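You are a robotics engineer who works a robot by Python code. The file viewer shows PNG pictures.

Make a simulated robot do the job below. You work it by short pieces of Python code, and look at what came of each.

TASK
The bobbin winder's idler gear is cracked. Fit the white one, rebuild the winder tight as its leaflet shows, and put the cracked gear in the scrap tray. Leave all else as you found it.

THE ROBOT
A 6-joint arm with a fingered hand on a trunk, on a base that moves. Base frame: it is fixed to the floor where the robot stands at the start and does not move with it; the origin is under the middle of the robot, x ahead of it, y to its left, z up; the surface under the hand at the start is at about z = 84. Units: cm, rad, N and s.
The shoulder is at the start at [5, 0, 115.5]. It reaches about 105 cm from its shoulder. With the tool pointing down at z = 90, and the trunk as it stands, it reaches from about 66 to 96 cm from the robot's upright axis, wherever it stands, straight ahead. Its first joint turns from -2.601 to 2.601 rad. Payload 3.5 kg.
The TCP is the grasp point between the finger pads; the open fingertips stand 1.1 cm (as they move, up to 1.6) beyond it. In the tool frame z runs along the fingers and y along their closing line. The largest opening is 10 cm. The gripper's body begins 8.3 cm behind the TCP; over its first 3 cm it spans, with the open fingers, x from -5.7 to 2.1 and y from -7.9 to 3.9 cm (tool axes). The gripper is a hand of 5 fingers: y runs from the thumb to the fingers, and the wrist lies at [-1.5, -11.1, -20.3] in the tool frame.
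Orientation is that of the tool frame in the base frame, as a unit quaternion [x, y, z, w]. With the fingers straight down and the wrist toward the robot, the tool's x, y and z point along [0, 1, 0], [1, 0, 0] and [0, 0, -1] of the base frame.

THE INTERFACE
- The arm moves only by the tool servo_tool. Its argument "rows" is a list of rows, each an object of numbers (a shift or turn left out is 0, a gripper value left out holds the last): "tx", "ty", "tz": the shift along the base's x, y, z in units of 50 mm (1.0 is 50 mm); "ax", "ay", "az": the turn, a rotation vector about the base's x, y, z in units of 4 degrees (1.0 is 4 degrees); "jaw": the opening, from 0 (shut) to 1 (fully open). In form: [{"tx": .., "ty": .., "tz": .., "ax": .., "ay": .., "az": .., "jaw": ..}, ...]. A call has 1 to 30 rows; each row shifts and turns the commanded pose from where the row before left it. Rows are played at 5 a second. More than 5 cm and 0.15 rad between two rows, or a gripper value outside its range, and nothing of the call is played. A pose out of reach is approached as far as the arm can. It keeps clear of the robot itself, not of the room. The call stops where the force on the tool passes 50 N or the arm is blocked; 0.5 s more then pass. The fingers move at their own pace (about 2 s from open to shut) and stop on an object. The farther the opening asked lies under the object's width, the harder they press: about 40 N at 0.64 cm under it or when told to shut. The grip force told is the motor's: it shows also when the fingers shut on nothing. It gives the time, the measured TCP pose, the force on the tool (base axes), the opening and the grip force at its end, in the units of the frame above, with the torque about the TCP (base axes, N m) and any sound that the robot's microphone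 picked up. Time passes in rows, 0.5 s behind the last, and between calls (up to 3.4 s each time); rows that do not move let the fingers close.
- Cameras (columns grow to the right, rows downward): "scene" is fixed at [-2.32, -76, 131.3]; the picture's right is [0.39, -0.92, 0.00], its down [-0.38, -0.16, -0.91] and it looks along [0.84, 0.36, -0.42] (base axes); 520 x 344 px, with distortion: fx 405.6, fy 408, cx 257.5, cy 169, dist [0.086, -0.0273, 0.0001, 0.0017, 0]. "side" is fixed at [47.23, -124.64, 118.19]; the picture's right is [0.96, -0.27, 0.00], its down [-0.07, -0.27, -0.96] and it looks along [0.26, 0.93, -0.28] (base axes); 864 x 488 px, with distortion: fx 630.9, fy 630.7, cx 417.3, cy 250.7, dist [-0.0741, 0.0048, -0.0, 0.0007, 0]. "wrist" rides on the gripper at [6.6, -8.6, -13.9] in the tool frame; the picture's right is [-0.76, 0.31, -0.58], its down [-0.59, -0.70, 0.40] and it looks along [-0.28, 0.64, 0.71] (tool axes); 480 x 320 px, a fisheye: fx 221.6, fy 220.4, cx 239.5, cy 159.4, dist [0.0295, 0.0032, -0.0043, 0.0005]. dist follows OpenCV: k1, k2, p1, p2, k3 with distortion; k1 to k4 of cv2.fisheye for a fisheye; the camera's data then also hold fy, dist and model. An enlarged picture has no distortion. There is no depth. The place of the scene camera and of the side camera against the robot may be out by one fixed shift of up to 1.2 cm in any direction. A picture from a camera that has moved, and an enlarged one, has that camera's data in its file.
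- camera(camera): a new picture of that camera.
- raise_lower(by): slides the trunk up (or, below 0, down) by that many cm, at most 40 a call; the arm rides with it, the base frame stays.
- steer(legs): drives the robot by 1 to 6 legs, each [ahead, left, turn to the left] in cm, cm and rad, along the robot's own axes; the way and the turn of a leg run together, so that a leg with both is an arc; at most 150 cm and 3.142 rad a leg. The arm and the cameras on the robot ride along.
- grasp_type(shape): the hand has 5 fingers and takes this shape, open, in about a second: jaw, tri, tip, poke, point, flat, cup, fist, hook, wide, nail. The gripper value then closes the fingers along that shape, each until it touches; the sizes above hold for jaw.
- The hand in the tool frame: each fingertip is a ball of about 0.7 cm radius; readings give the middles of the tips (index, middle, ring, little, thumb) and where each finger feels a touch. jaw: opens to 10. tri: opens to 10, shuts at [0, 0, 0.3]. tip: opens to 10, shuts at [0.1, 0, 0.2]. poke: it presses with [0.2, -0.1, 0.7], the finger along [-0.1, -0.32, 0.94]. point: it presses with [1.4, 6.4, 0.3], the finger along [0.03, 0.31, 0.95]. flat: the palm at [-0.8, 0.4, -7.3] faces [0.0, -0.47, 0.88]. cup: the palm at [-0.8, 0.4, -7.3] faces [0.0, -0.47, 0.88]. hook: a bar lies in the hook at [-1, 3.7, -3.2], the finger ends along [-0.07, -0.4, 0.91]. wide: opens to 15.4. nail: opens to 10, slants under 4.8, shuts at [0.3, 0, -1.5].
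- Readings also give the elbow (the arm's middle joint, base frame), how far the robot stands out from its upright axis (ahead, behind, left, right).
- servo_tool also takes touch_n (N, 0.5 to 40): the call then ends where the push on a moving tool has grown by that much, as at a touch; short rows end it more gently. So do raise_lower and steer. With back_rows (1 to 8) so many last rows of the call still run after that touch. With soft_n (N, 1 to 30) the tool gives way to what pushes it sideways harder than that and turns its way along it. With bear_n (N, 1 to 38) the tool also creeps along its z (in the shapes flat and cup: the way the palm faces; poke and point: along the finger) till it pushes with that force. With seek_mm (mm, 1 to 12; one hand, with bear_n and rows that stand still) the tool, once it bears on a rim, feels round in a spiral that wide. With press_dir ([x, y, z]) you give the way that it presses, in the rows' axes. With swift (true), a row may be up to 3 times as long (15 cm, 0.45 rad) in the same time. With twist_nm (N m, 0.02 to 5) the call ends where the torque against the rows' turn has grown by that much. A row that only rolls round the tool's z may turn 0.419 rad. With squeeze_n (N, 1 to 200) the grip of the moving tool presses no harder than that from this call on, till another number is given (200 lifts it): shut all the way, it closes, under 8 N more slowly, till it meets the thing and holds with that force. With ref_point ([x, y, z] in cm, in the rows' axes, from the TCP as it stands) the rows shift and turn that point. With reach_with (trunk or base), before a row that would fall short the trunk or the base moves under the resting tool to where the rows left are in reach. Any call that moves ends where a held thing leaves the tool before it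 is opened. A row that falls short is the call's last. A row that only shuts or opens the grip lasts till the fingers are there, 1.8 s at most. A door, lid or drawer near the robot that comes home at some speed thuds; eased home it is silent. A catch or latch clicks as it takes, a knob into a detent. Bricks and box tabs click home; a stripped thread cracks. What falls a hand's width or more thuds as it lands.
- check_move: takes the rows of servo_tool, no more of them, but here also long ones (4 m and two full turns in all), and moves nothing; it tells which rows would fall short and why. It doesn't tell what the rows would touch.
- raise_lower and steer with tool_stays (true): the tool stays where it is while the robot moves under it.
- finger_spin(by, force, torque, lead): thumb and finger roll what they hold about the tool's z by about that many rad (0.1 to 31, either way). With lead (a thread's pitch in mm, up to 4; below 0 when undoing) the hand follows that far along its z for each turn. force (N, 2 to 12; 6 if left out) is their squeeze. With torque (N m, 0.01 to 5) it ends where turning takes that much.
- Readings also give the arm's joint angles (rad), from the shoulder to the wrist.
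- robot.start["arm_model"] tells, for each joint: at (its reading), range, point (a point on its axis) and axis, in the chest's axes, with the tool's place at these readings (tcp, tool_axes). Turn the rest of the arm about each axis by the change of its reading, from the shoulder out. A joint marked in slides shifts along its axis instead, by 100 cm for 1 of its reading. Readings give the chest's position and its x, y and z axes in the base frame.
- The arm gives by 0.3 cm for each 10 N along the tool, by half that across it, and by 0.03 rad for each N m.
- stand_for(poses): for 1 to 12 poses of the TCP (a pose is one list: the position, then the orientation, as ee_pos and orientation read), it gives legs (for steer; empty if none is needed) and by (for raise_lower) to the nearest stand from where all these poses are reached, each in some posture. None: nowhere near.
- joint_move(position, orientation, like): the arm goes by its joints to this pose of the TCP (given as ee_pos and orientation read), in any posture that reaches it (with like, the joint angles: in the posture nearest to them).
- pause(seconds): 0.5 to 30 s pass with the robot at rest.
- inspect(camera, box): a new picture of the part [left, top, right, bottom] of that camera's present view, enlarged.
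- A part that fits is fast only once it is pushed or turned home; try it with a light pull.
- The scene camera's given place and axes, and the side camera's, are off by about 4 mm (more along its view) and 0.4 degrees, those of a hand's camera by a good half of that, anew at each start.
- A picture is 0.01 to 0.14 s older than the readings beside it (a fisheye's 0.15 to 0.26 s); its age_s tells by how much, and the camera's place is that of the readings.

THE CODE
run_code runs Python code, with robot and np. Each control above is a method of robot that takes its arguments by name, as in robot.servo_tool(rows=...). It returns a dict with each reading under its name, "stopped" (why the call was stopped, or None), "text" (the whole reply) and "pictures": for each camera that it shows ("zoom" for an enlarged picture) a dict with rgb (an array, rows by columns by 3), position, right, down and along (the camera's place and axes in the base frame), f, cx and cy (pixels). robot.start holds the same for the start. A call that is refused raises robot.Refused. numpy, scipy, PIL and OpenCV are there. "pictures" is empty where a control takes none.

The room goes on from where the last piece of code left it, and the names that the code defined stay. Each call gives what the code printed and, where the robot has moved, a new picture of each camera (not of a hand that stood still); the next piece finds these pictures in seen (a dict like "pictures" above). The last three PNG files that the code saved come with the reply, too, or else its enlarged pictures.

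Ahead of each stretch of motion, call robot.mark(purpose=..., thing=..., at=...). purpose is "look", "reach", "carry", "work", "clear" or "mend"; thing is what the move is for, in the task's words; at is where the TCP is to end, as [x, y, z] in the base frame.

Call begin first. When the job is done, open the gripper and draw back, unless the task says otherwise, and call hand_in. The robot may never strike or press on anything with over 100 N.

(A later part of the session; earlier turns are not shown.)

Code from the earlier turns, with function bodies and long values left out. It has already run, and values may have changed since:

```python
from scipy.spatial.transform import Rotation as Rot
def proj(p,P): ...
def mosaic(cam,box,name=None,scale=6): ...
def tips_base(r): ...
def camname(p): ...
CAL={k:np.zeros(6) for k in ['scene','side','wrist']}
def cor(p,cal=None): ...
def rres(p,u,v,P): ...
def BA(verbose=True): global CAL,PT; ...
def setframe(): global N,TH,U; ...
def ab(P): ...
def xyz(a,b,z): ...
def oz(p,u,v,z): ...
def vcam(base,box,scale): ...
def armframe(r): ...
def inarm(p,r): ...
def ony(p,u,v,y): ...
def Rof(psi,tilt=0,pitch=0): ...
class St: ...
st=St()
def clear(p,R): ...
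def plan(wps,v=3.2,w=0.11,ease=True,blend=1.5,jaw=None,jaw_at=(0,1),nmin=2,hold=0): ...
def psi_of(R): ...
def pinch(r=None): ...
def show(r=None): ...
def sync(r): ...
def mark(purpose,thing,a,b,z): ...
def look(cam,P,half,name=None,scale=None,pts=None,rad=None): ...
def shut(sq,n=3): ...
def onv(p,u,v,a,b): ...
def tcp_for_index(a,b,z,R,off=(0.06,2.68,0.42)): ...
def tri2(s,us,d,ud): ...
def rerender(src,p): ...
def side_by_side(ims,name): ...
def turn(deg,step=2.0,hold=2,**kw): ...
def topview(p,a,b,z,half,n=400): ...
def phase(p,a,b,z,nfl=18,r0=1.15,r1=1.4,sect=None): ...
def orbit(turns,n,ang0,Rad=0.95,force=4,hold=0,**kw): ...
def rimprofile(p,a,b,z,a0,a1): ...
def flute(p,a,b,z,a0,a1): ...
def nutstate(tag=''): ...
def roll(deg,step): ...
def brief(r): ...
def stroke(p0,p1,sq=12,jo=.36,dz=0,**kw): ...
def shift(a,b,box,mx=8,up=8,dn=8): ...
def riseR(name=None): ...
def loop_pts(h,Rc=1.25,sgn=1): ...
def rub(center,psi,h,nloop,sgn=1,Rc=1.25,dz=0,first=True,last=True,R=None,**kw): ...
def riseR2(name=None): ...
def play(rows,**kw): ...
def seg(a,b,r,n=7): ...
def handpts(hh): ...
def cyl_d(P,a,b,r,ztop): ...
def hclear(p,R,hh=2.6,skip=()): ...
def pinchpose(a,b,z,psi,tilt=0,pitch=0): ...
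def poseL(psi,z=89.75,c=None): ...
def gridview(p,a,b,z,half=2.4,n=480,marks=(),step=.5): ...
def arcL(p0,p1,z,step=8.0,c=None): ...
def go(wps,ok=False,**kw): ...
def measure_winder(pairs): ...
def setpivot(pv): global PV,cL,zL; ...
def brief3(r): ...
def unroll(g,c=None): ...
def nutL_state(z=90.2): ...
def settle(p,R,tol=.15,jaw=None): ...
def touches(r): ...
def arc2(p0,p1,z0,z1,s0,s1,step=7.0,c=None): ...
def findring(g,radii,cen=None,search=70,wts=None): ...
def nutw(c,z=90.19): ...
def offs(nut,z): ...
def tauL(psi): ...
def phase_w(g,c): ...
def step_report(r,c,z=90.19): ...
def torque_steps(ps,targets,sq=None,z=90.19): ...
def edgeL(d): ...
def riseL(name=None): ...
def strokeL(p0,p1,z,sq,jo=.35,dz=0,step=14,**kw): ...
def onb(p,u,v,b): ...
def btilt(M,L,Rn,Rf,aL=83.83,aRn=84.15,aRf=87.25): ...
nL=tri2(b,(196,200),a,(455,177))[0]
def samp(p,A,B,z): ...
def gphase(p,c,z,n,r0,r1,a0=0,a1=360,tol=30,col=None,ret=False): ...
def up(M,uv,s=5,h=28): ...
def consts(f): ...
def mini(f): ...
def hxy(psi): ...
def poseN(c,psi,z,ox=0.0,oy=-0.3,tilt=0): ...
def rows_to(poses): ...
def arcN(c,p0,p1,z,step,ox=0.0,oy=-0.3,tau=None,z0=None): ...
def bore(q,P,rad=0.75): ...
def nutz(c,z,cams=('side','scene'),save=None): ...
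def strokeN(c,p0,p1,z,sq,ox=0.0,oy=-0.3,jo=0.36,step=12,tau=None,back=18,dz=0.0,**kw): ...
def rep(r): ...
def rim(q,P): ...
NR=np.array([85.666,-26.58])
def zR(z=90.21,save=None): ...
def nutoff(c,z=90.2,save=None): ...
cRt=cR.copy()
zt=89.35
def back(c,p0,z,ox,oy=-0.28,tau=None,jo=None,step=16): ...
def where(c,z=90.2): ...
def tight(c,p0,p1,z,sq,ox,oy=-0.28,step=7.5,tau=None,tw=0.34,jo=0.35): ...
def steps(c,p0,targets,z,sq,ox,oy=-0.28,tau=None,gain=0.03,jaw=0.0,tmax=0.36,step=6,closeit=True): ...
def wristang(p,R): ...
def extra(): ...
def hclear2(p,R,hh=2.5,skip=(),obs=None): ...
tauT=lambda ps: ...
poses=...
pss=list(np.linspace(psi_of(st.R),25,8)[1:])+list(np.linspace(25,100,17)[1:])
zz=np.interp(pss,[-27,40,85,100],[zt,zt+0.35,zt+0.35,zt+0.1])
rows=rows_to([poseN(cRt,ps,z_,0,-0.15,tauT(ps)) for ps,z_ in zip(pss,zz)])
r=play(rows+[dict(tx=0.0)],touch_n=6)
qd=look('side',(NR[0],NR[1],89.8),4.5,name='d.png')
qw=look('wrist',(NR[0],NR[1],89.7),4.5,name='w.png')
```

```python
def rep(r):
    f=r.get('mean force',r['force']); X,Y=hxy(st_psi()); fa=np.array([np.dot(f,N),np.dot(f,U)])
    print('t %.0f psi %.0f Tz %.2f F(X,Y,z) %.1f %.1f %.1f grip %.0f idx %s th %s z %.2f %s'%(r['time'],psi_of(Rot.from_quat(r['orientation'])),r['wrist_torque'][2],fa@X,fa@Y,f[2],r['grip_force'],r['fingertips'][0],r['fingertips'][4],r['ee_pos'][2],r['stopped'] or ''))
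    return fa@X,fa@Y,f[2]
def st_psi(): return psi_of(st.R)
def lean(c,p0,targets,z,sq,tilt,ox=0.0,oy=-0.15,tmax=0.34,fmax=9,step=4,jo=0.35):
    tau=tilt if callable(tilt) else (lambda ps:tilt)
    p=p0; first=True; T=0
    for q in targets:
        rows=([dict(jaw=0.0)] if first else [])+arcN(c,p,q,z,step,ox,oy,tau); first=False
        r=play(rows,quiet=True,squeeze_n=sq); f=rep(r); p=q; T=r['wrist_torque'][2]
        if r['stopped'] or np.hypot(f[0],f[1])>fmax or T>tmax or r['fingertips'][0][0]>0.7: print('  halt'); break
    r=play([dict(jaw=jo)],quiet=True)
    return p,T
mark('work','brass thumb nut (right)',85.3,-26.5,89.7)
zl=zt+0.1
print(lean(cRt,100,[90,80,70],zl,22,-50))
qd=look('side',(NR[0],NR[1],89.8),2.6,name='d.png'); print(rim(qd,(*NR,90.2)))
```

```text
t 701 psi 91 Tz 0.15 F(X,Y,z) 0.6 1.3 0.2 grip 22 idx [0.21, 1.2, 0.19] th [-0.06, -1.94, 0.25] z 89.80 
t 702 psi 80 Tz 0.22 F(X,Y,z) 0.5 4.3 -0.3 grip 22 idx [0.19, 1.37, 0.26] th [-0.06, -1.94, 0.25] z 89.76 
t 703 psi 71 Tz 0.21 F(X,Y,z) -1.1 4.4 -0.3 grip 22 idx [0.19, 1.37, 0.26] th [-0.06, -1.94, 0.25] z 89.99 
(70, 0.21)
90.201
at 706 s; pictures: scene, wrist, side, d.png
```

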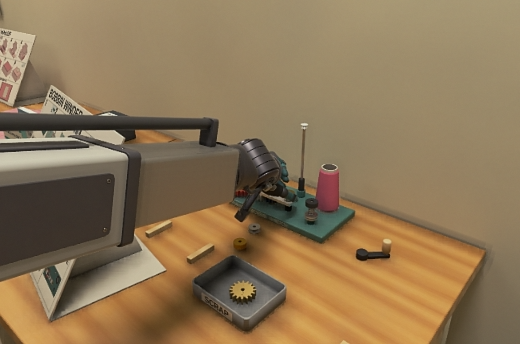

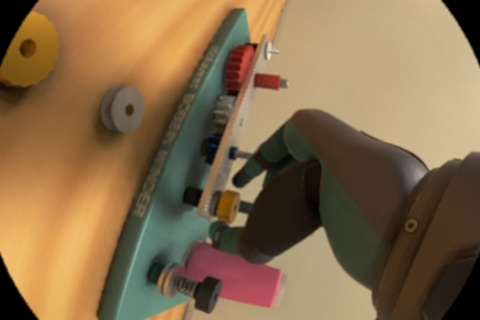

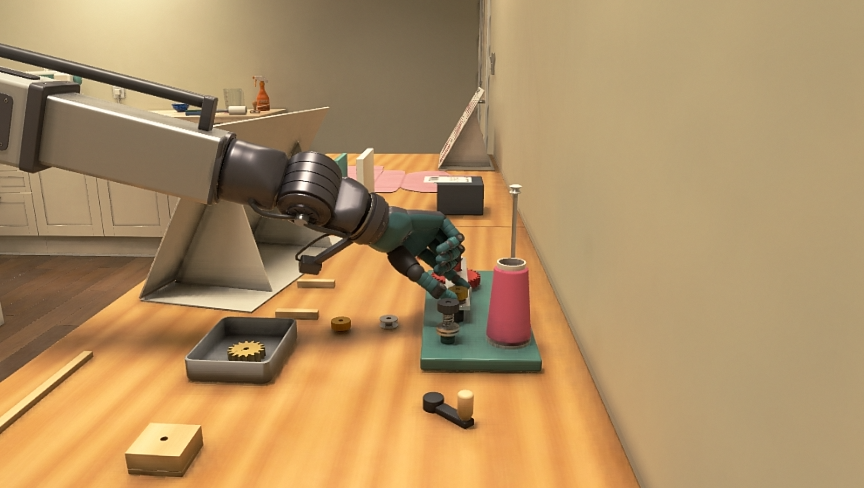

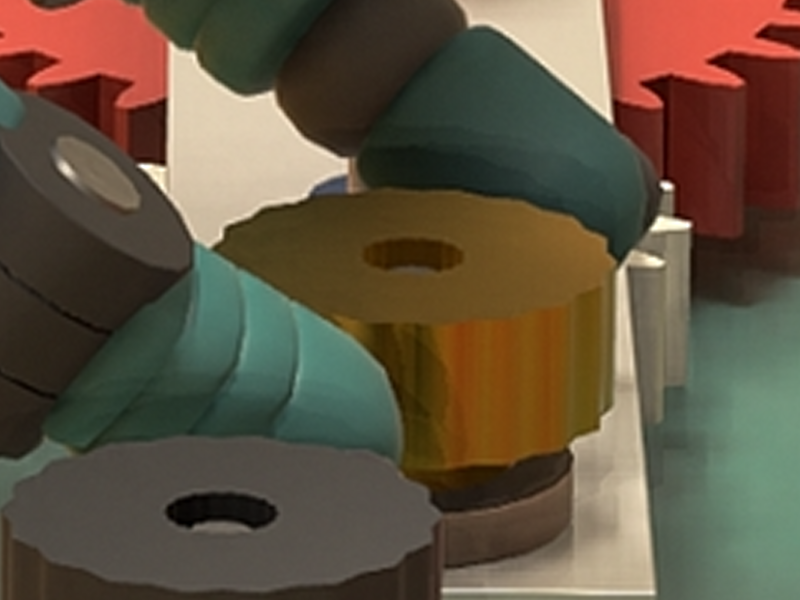

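```python
T50=lambda ps:-50
def zside():
    qd=look('side',(NR[0],NR[1],89.8),2.6,name='d.png'); return rim(qd,(*NR,90.2))
r=back(cRt,102,zl,0.0,-0.2,T50,step=9)
print(lean(cRt,102,[84,66],zl,25,-50,oy=-0.22)); print(zside())
```

```text
t 709 psi 84 Tz -0.01 F(X,Y,z) -0.1 1.6 0.3 grip 26 idx [0.08, 1.27, 0.27] th [-0.06, -1.95, 0.18] z 89.93 
t 710 psi 67 Tz 0.19 F(X,Y,z) 1.9 0.9 0.2 grip 24 idx [0.17, 1.09, 0.24] th [-0.15, -2.12, 0.25] z 89.87 
(66, 0.19)
90.197
at 712 s; pictures: scene, wrist, side, d.png
```

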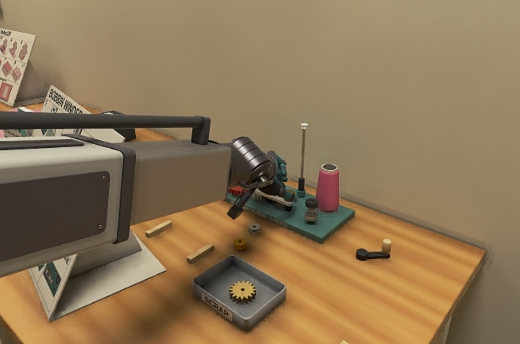

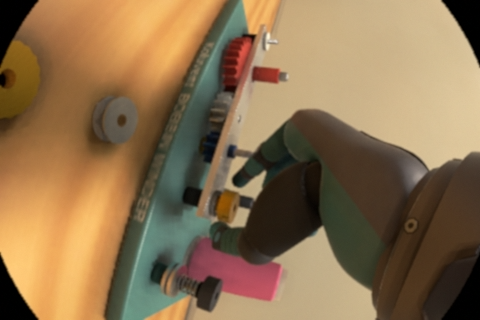

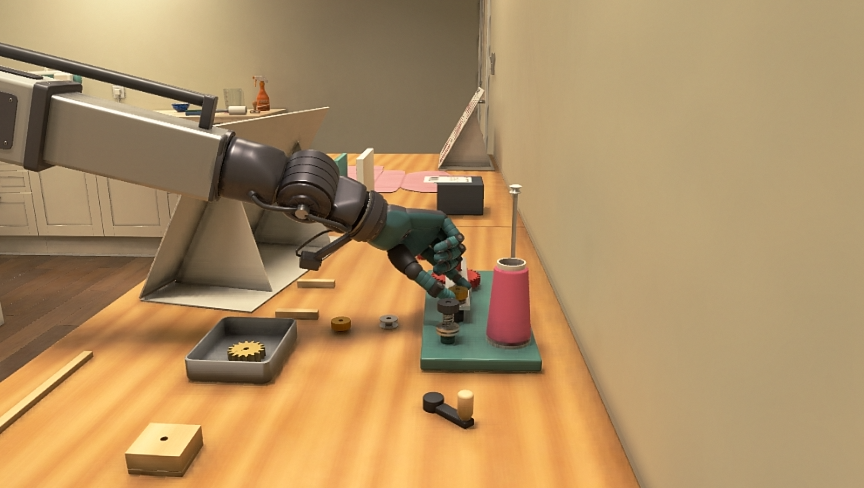

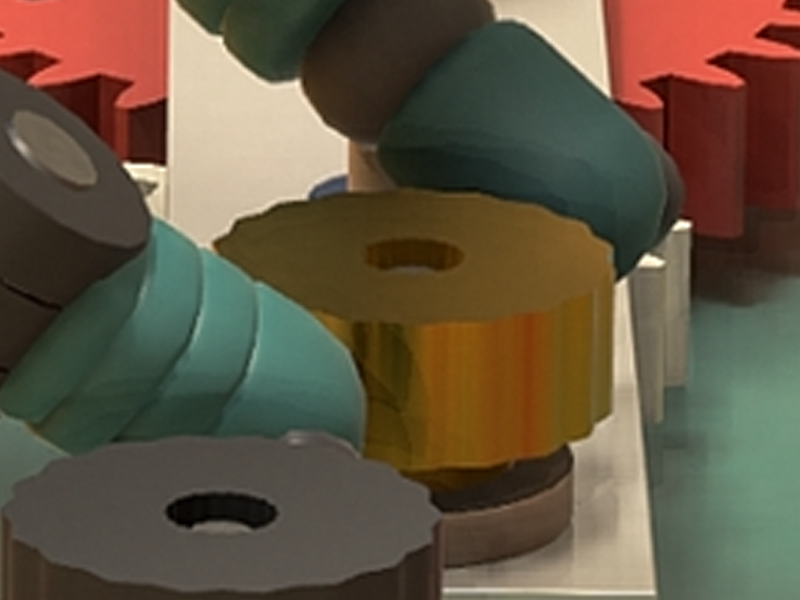

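```python
def lean(c,p0,targets,z,sq,tilt,ox=0.0,oy=-0.15,tmax=0.34,fmax=9,step=4,jo=0.35):
    tau=tilt if callable(tilt) else (lambda ps:tilt)
    p=p0; T=0
    r=play([dict(jaw=0.0)],quiet=True,squeeze_n=sq); rep(r)
    if r['grip_force']<0.8*sq: r=play([dict(tx=0.0)]*2,quiet=True); rep(r)
    for q in targets:
        r=play(arcN(c,p,q,z,step,ox,oy,tau),quiet=True); f=rep(r); p=q; T=r['wrist_torque'][2]
        if r['stopped'] or np.hypot(f[0],f[1])>fmax or T>tmax or r['fingertips'][0][0]>0.7: print('  halt'); break
    r=play([dict(jaw=jo)],quiet=True)
    return p,T
def zside():
    qd=look('side',(NR[0],NR[1],89.8),2.6,name='d.png'); z=rim(qd,(*NR,90.2))
    return z,gphase(qd,NR,z,18,1.22,1.30,-100,0,tol=14),gphase(qd,NR,z,18,1.22,1.30,20,120,tol=14)
print(zside())
r=back(cRt,102,zl,0.0,-0.2,T50,step=9)
print(lean(cRt,102,[90,78,66],zl,25,-50,oy=-0.2)); print(zside())
```

```text
(90.197, (-7.72, 0.035), (4.45, 0.021))
t 715 psi 102 Tz -0.06 F(X,Y,z) 1.1 -1.1 0.2 grip 26 idx [0.26, 1.54, 0.29] th [0.14, -1.77, 0.22] z 89.81 
t 716 psi 91 Tz 0.09 F(X,Y,z) 4.3 -2.5 0.0 grip 25 idx [0.16, 1.24, 0.35] th [-0.06, -1.82, 0.19] z 89.85 
t 717 psi 79 Tz 0.17 F(X,Y,z) 7.7 -2.5 1.3 grip 25 idx [0.25, 1.11, 0.21] th [-0.09, -1.84, 0.16] z 89.95 
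t 718 psi 67 Tz 0.22 F(X,Y,z) 9.9 -1.5 0.4 grip 25 idx [0.2, 1.15, 0.19] th [-0.01, -1.87, 0.27] z 89.95 
  halt
(66, 0.22)
(90.195, (-6.44, 0.008), (-9.36, 0.012))
at 720 s; pictures: scene, wrist, side, d.png
```

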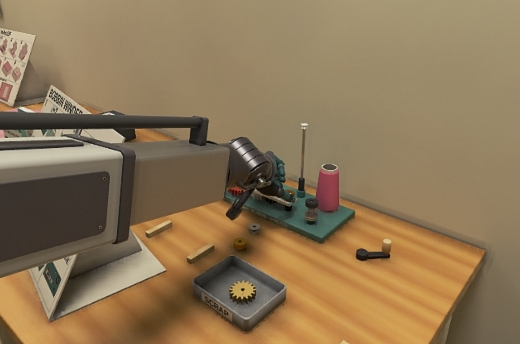

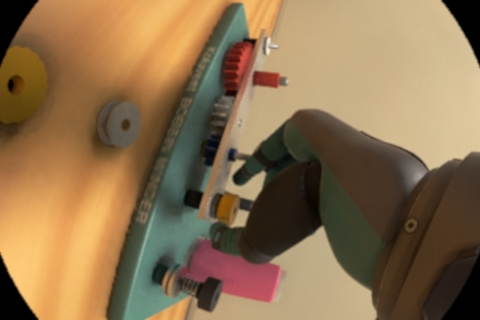

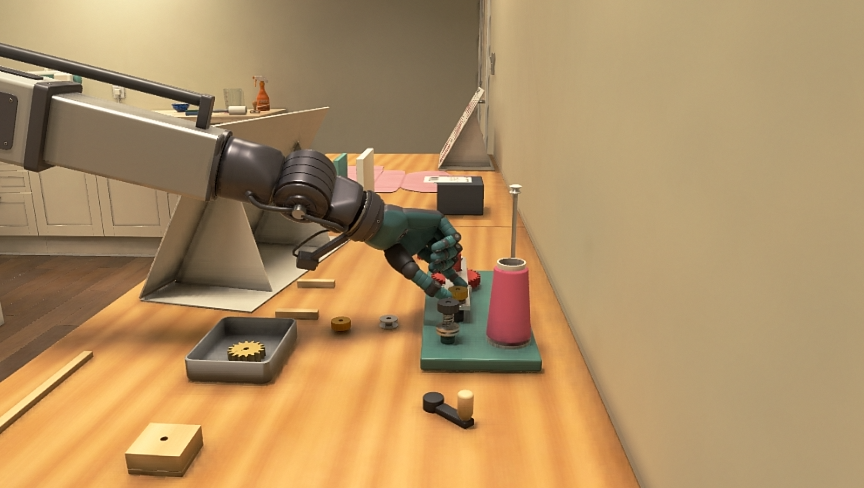

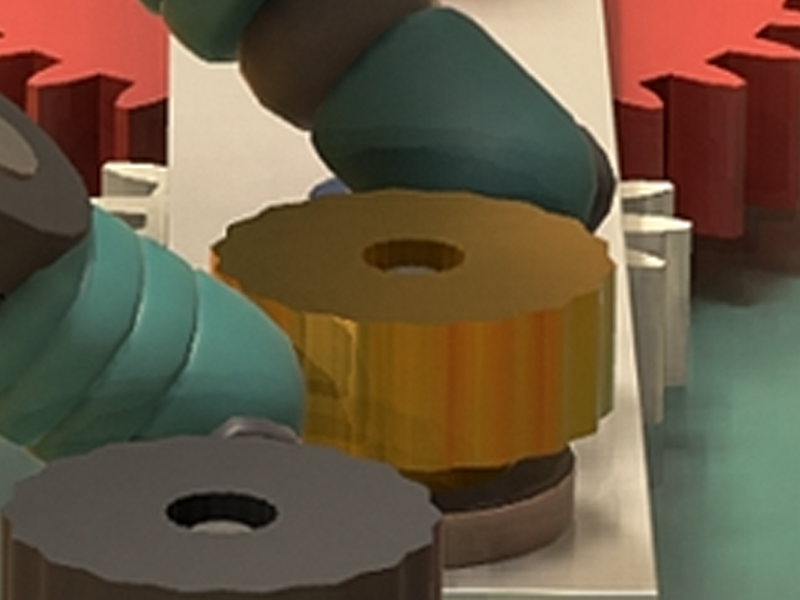

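```python
r=back(cRt,100,zl,0.0,-0.15,T50,step=8); show(r)
qd=look('side',(NR[0],NR[1],89.8),4.5,name='d.png'); qw=look('wrist',(NR[0],NR[1],89.7),4.5,name='w.png')
print(np.round(proj(cor(qw),xyz(*NR,90.2))[:2]),[np.round(proj(cor(qw),q)[:2]) for q in tips_base(st.r)[[0,4]]],r['fingertips'])
```

```text
t 721.5 tcp [ 85.315 -26.522  90.01 ] cmd [ 85.28  -26.505  89.652] psi 100.5 F [-0.284 -0.096 -0.7  ] T [ 0.025 -0.044 -0.01 ] gap 3.81 grip 0.0 chest z 121.72
   idx [ 85.158 -23.97   89.678] thumb [ 85.928 -28.992  89.928] mid [ 85.543 -26.481  89.803] clear 15.8 L 68.9
   > joints allow a turn about the tool's z of: [1.396, -1.222]
   > stops so far: 1
[269. 233.] [array([285., 127.]), array([213., 335.])] [[0.04, 2.54, 0.44], [-0.88, -1.22, -3.22], [-2.37, -1.65, -4.06], [-3.36, -1.56, -4.89], [-0.02, -2.54, 0.18]]
at 722 s; pictures: scene, wrist, side, d.png, w.png
```

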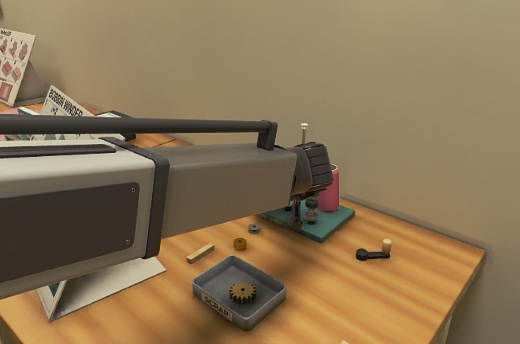

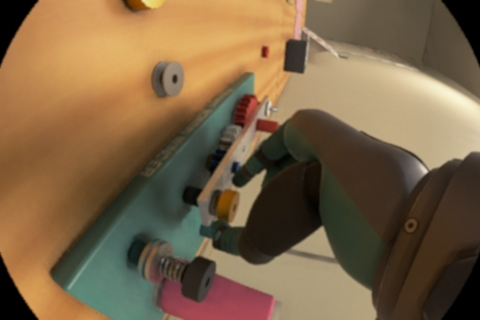

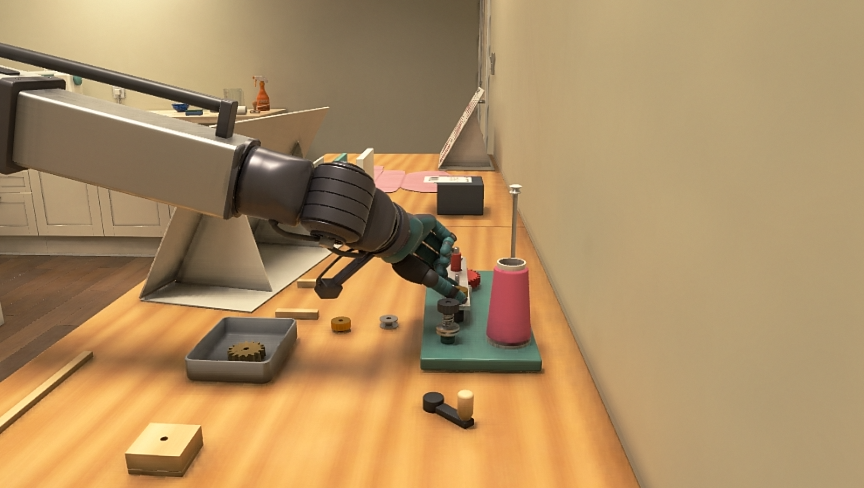

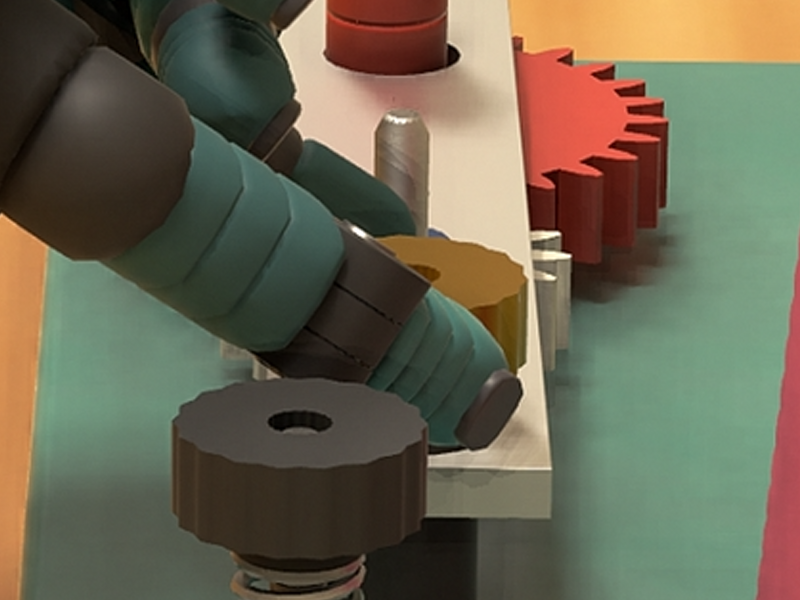

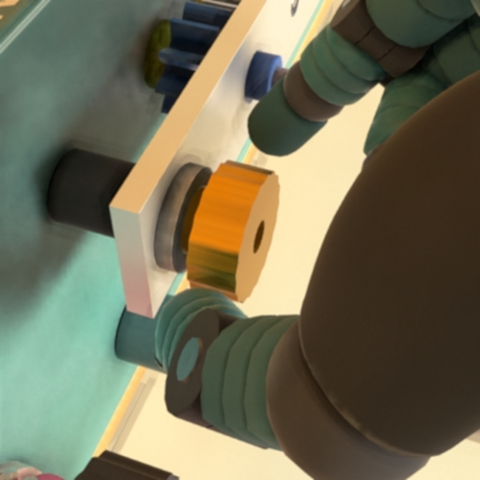

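```python
def quick(c,p0,p1,z,sq,tilt,ox=0.0,oy=-0.15,step=5.5,jo=0.35,pre=20,tw=0.42,tn=14):
    tau=tilt if callable(tilt) else (lambda ps:tilt)
    r=play([dict(jaw=0.0)],quiet=True,squeeze_n=pre); rep(r)
    if r['grip_force']<0.7*pre: r=play([dict(tx=0.0)]*2,quiet=True); rep(r)
    r=play(arcN(c,p0,p1,z,step,ox,oy,tau),quiet=True,squeeze_n=sq,twist_nm=tw,touch_n=tn); f=rep(r)
    r2=play([dict(jaw=jo)],quiet=True)
    return r
zl=zt-0.08
r=play(rows_to([poseN(cRt,100,zl,0.04,-0.15,-50)]),quiet=True)
r=quick(cRt,100,72,zl,33,-50,ox=0.04,oy=-0.18); print(zside())
```

```text
t 724 psi 100 Tz 0.02 F(X,Y,z) -0.2 0.0 0.0 grip 20 idx [0.08, 1.31, 0.22] th [-0.05, -1.98, 0.33] z 89.74 
t 727 psi 73 Tz 0.28 F(X,Y,z) -0.9 0.3 1.6 grip 33 idx [0.14, 1.19, 0.31] th [-0.13, -2.01, 0.28] z 89.71 
(90.193, (2.13, 0.041), (-0.18, 0.023))
at 728 s; pictures: scene, wrist, side, d.png
```

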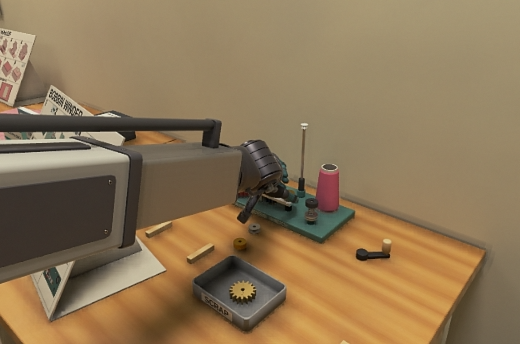

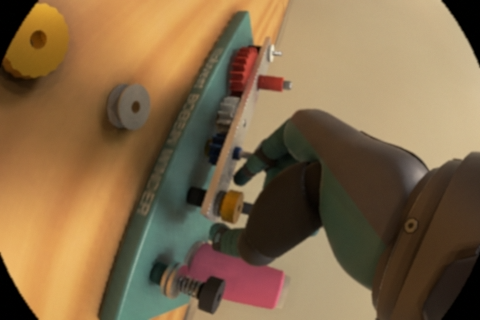

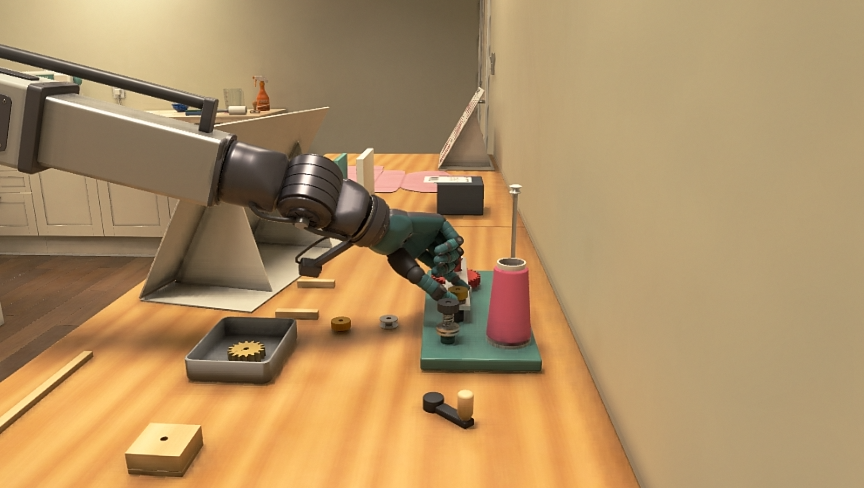

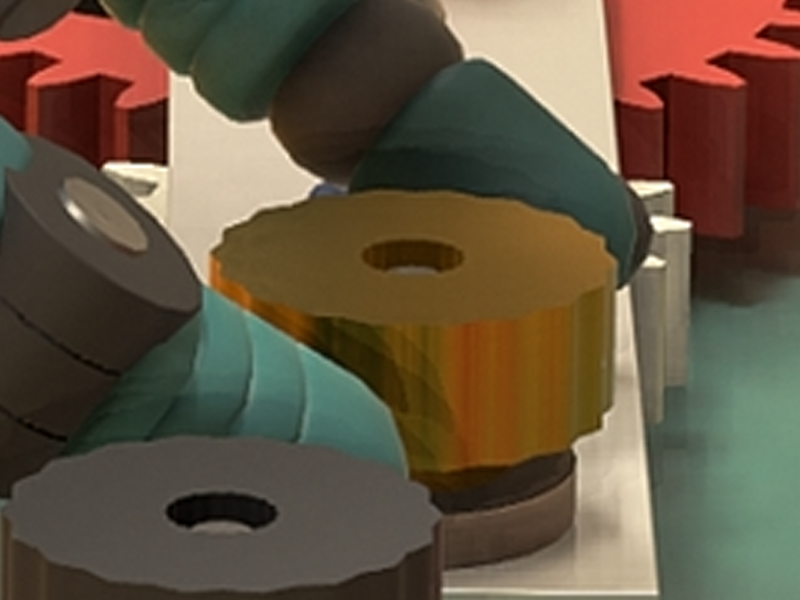

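```python
r=back(cRt,101,zl,0.04,-0.15,T50,step=8)
r=quick(cRt,101,64,zl,34,-50,ox=0.04,oy=-0.18); print(zside())
```

```text
t 732 psi 101 Tz -0.09 F(X,Y,z) -0.2 -0.2 0.2 grip 20 idx [0.09, 1.39, 0.36] th [0.07, -1.89, 0.33] z 89.65 
t 735 psi 65 Tz 0.36 F(X,Y,z) -1.3 0.3 -0.1 grip 34 idx [0.09, 1.16, 0.31] th [-0.16, -1.9, 0.29] z 89.67 
(90.199, (7.15, 0.051), (2.74, 0.011))
at 738 s; pictures: scene, wrist, side, d.png
```

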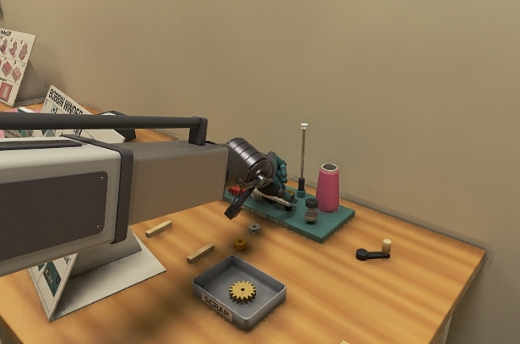

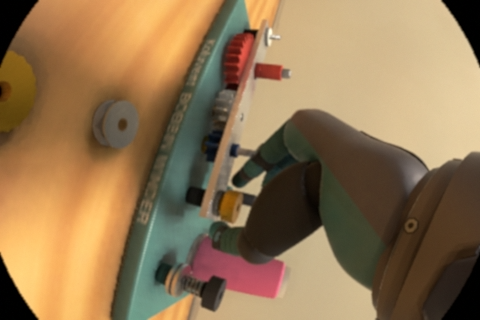

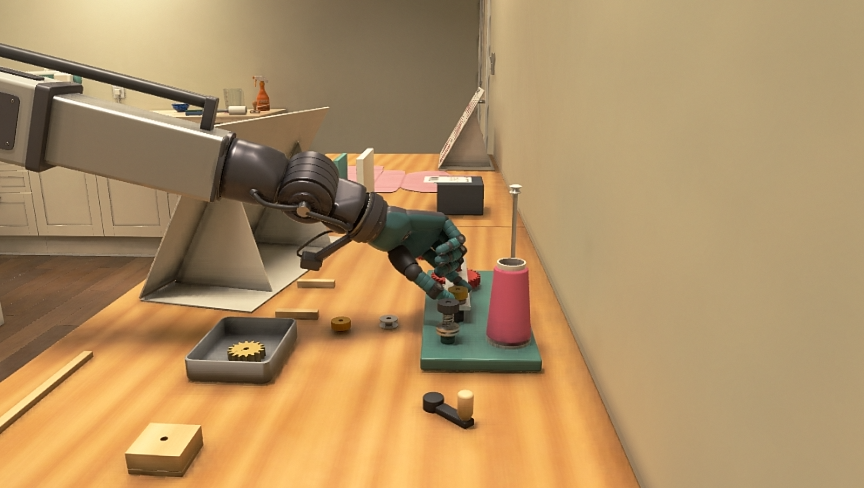

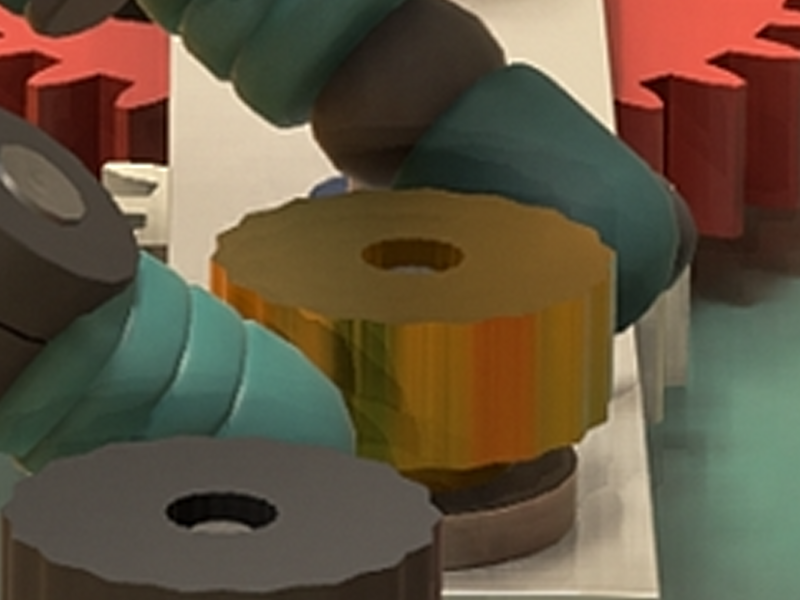

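```python
r=back(cRt,101,zl,0.04,-0.15,T50,step=8)
r=quick(cRt,101,64,zl,36,-50,ox=0.04,oy=-0.18,tw=0.46); print(zside())
```

```text
t 740 psi 101 Tz -0.04 F(X,Y,z) 0.6 -0.6 0.1 grip 20 idx [0.21, 1.56, 0.28] th [-0.01, -2.02, 0.24] z 89.66 
t 744 psi 65 Tz -0.01 F(X,Y,z) 7.8 -1.6 -0.1 grip 36 idx [0.21, 0.63, 0.2] th [0.33, -1.23, 0.2] z 89.76 stopped in row 7: the force on the tool changed by as much as was asked; the commanded pose now lies on the row's line, as far along as the tool got
(90.187, (1.69, 0.023), (9.64, 0.018))
at 747 s; pictures: scene, wrist, side, d.png
```

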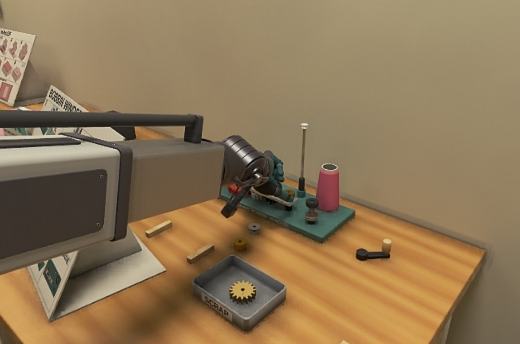

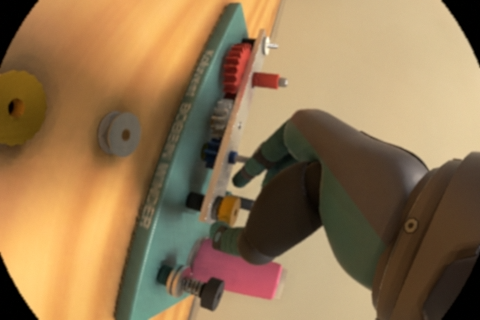

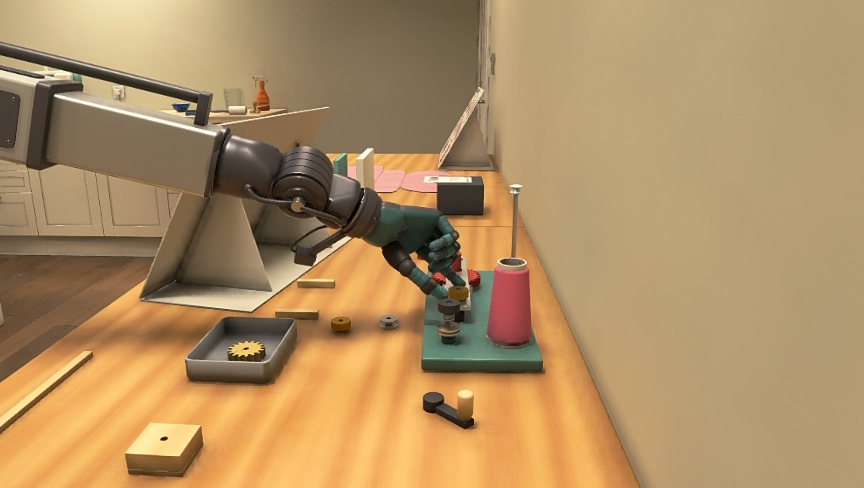

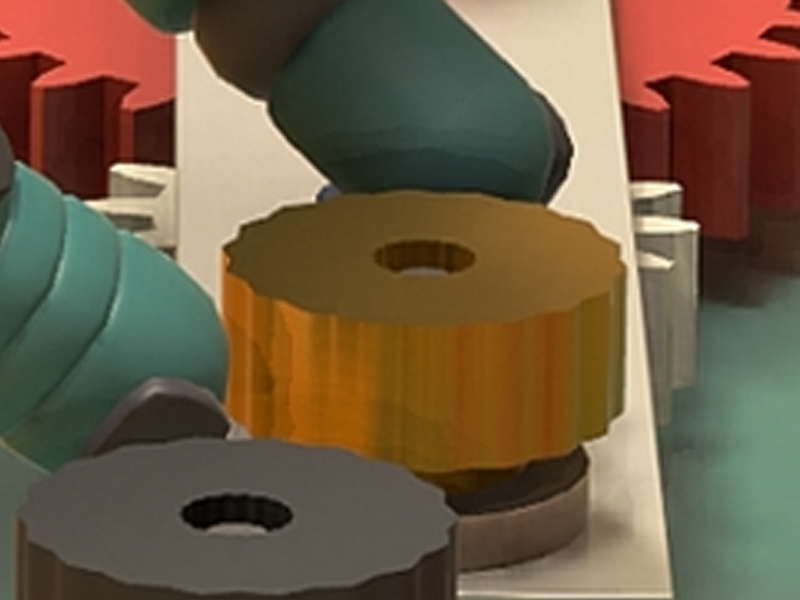

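```python
c=ab(st.p); R67=Rof(67,0); X67,Y67=hxy(67); g=nL[:2]+0.12*Y67
mark('clear','brass thumb nut (right)',81,-26,93)
w1=(xyz(c[0]-1.6,c[1]+0.5,c[2]+1.6),st.R)
wps=[w1,(xyz(79.5,-26,92.8),Rof(66,-32)),(xyz(g[0]+1.5,g[1],90.5),Rof(67,-5)),(xyz(g[0],g[1],88.2),R67),(xyz(g[0],g[1],86.3),R67)]
go(wps,v=2.2,blend=1.0,dry=True)
mark('reach','brass thumb nut (left)',g[0],g[1],85.3)
r=go(wps,v=2.2,blend=1.0,jaw=0.42,jaw_at=(0.4,0.8),hold=1)
a=look('side',(nL[0],nL[1],85.6),3.6,name='d.png'); qw=look('wrist',(nL[0],nL[1],85.5),4,name='w.png')
print(st.r['fingertips'],np.round([ab(q) for q in tips_base(st.r)],2)[[0,4]])
print(nutoff(nL[:2],85.45))
```

```text
DRY rows 14 min clear 7.8 L 61.6..64.8
every row is in reach
t 750.8 tcp [ 69.911 -26.139  86.87 ] cmd [ 70.243 -26.337  86.302] psi 67.4 F [-0.413  0.916 -0.2  ] T [-0.032 -0.032  0.   ] gap 3.95 grip 0.0 chest z 121.7
   idx [ 70.923 -23.624  86.458] thumb [ 68.854 -28.742  86.522] mid [ 69.888 -26.183  86.49 ] clear 13.5 L 62.8
   > joints allow a turn about the tool's z of: [3.665, -1.92]
   > stops so far: 1
[[0.03, 2.71, 0.42], [-0.78, -1.28, -3.18], [-2.37, -1.75, -4.15], [-3.26, -1.58, -4.91], [-0.03, -2.81, 0.34]] [[ 70.92 -23.62  86.46]
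 [ 68.85 -28.74  86.52]]
(array([ 69.906, -26.542]), array([-0.154, -0.374]))
at 751 s; pictures: scene, wrist, side, d.png, w.png
```

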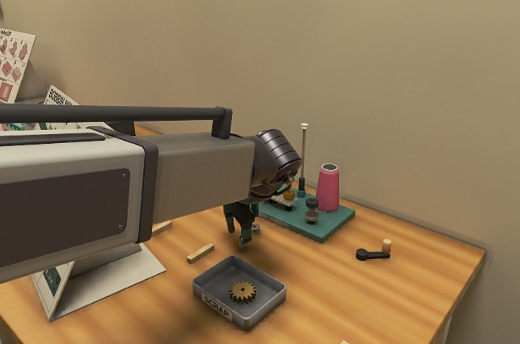

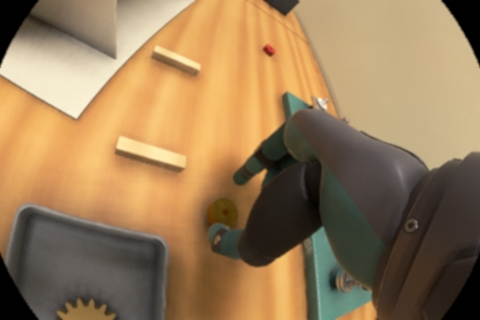

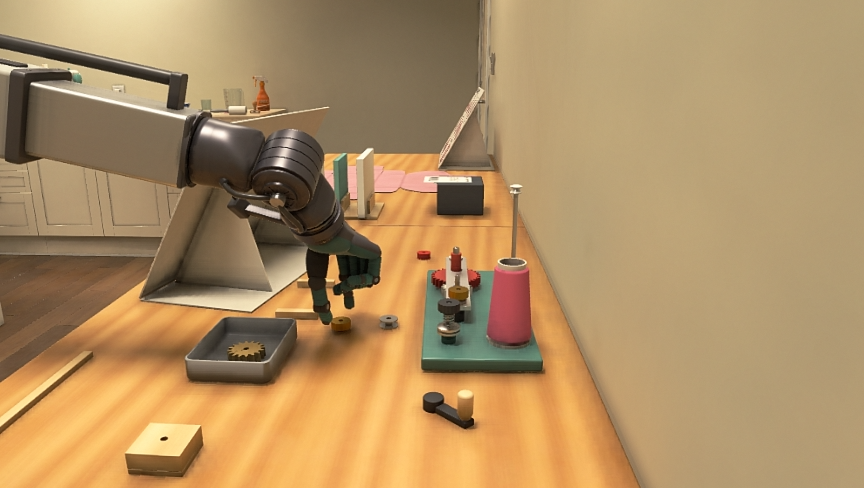

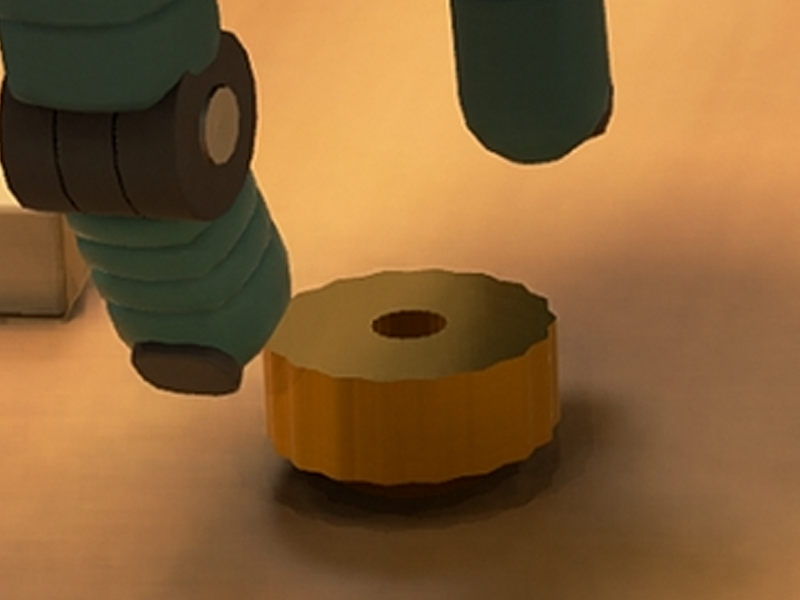

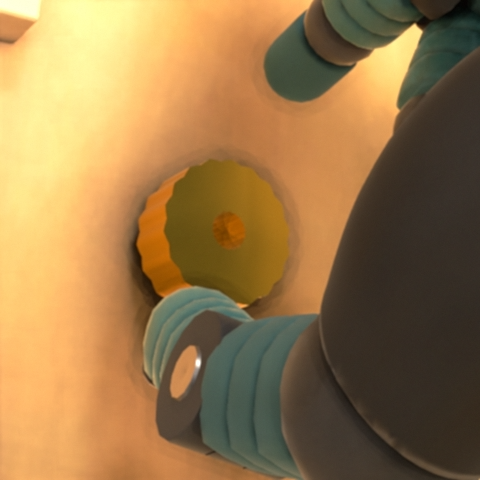

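```python
b=look('scene',(nL[0],nL[1],85.6),3.6,name='s.png')
print(onb(a,203,282,-28.74),onb(a,535,87,-23.62))
MS9=mosaic('scene',(210,150,330,230),'s2.png'); MD9=mosaic('side',(415,235,505,335),'d2.png')
```

```text
[ 68.82  -28.74   86.762] [ 70.939 -23.62   86.665]
at 751 s; pictures: s.png, s2.png, d2.png
```

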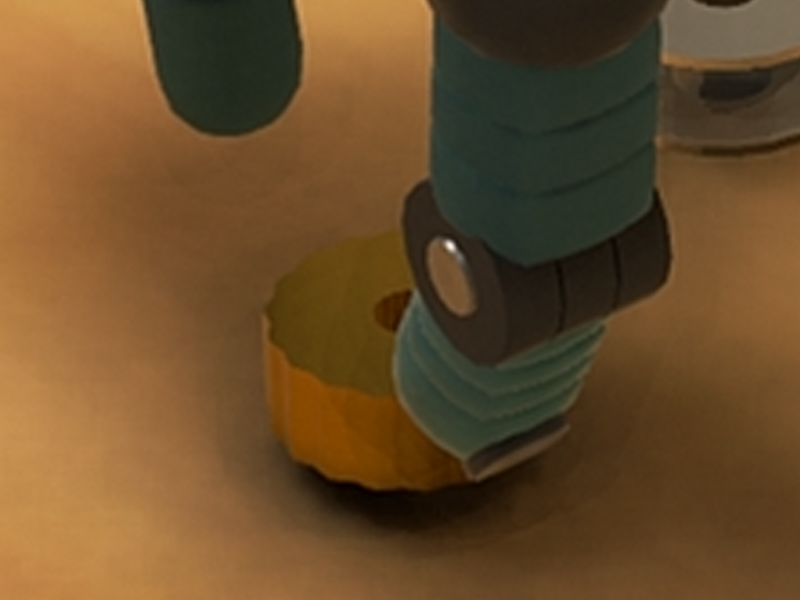

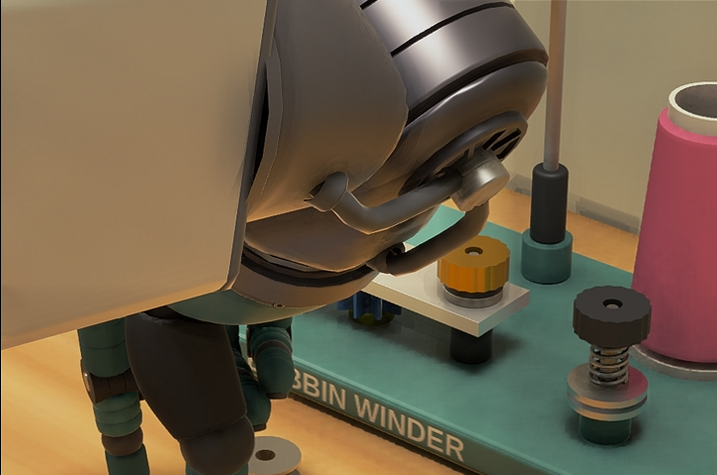

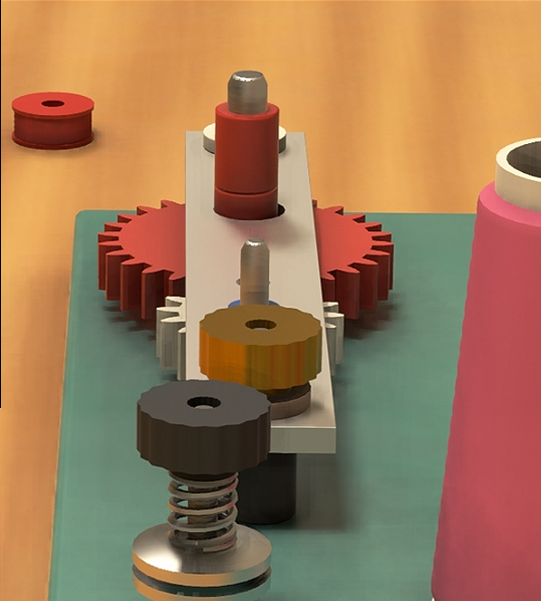

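```python
qs=look('scene',(NR[0],NR[1],89.8),2.6); qd=look('side',(NR[0],NR[1],89.8),2.6)
P=tri2(qs,bore(qs,(85.74,-26.58,90.2))[0],qd,bore(qd,(85.74,-26.58,90.2))[0])[0]; print('right nut',P,rim(qs,(P[0],P[1],90.19)),rim(qd,(P[0],P[1],90.19)))
NR=P[:2].copy()
th=tri2(b,(480,363),a,(203,282)); ix=tri2(b,(226,60),a,(535,87)); print(th,ix)
m=(th[0]+ix[0])/2; print(m)
# re-anchor my record of the commanded pose (hand is unloaded)
off=np.array(st.r['ee_pos'])-st.p; st.p=st.p+off-np.array([0,0,0.15]); print('cmd now',ab(st.p))
c=ab(st.p); g=nL[:2]+0.12*Y67
d=np.array([g[0]-m[0],g[1]-m[1],85.02-m[2]]); print(d)
r=go([(xyz(c[0]+d[0],c[1]+d[1],c[2]-0.6),R67),(xyz(*(c+d)),R67)],v=0.4,blend=0.2,servo=dict(touch_n=2.5),hold=1,ok=True)
r=shut(9,2); print(st.r['fingertips'])
c=ab(st.p)
mark('carry','brass thumb nut (left)',85.55,-7.6,90.4)
r=go([(xyz(c[0],c[1],c[2]+1.5),R67)],v=0.6,hold=1)
a=look('side',(nL[0],nL[1],86.6),3.6,name='d.png'); b=look('scene',(nL[0],nL[1],86.6),3.6,name='s.png')
print(st.r['fingertips'])
```

```text
right nut [ 85.742 -26.609  90.227] 90.203 90.201
(array([ 68.791, -28.681,  86.704]), [0.03, 0.03]) (array([ 70.901, -23.508,  86.58 ]), [0.04, 0.04])
[ 69.846 -26.094  86.642]
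cmd now [ 69.911 -26.139  86.72 ]
[ 0.422 -0.251 -1.622]
t 752.4 tcp [ 70.285 -26.499  85.15 ] cmd [ 70.306 -26.376  85.12 ] psi 67.4 F [-0.793  0.789 -0.7  ] T [-0.054  0.003  0.   ] gap 3.95 grip 0.1 chest z 121.7
   idx [ 71.297 -23.984  84.738] thumb [ 69.228 -29.102  84.802] mid [ 70.262 -26.543  84.77 ] clear 13.8 L 63.6
   > joints allow a turn about the tool's z of: [3.84, -1.92]
   > stops so far: 1
t 753.9 tcp [ 70.285 -26.499  85.15 ] cmd [ 70.306 -26.376  85.12 ] psi 67.4 F [-0.031 -0.221 -1.1  ] T [0.016 0.016 0.   ] gap 2.52 grip 8.9 chest z 121.7
   idx [ 70.777 -24.948  84.876] thumb [ 69.525 -28.132  84.896] mid [ 70.151 -26.54   84.886] clear 13.8 L 63.6
   > mean force: [0.02, -0.11, 0.05]
   > touch: [[0.07, 1.17, 0.29], -, -, -, [0.07, -1.22, 0.07]]
   > joints allow a turn about the tool's z of: [3.84, -1.92]
   > stops so far: 1
[[0.14, 1.62, 0.28], [-0.75, -1.37, -3.59], [-2.42, -1.85, -4.37], [-3.17, -1.69, -5.28], [0.07, -1.8, 0.25]]
t 755.1 tcp [ 70.132 -26.329  86.69 ] cmd [ 70.306 -26.376  86.62 ] psi 67.4 F [-0.538  0.347 -0.7  ] T [-0.003  0.009 -0.03 ] gap 1.8 grip 8.9 chest z 121.7
   idx [ 70.64  -24.947  86.345] thumb [ 69.441 -28.109  86.404] mid [ 70.041 -26.528  86.374] clear 13.6 L 63.1
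   > touch: [[0.0, 1.09, 0.32], -, -, -, [-0.08, -1.44, 0.35]]
   > joints allow a turn about the tool's z of: [3.84, -1.92]
   > stops so far: 1
[[0.06, 1.47, 0.35], [-0.77, -1.59, -4.76], [-2.29, -2.01, -5.33], [-3.11, -1.76, -6.29], [-0.05, -1.91, 0.28]]
at 755 s; pictures: scene, wrist, side, d.png, s.png
```

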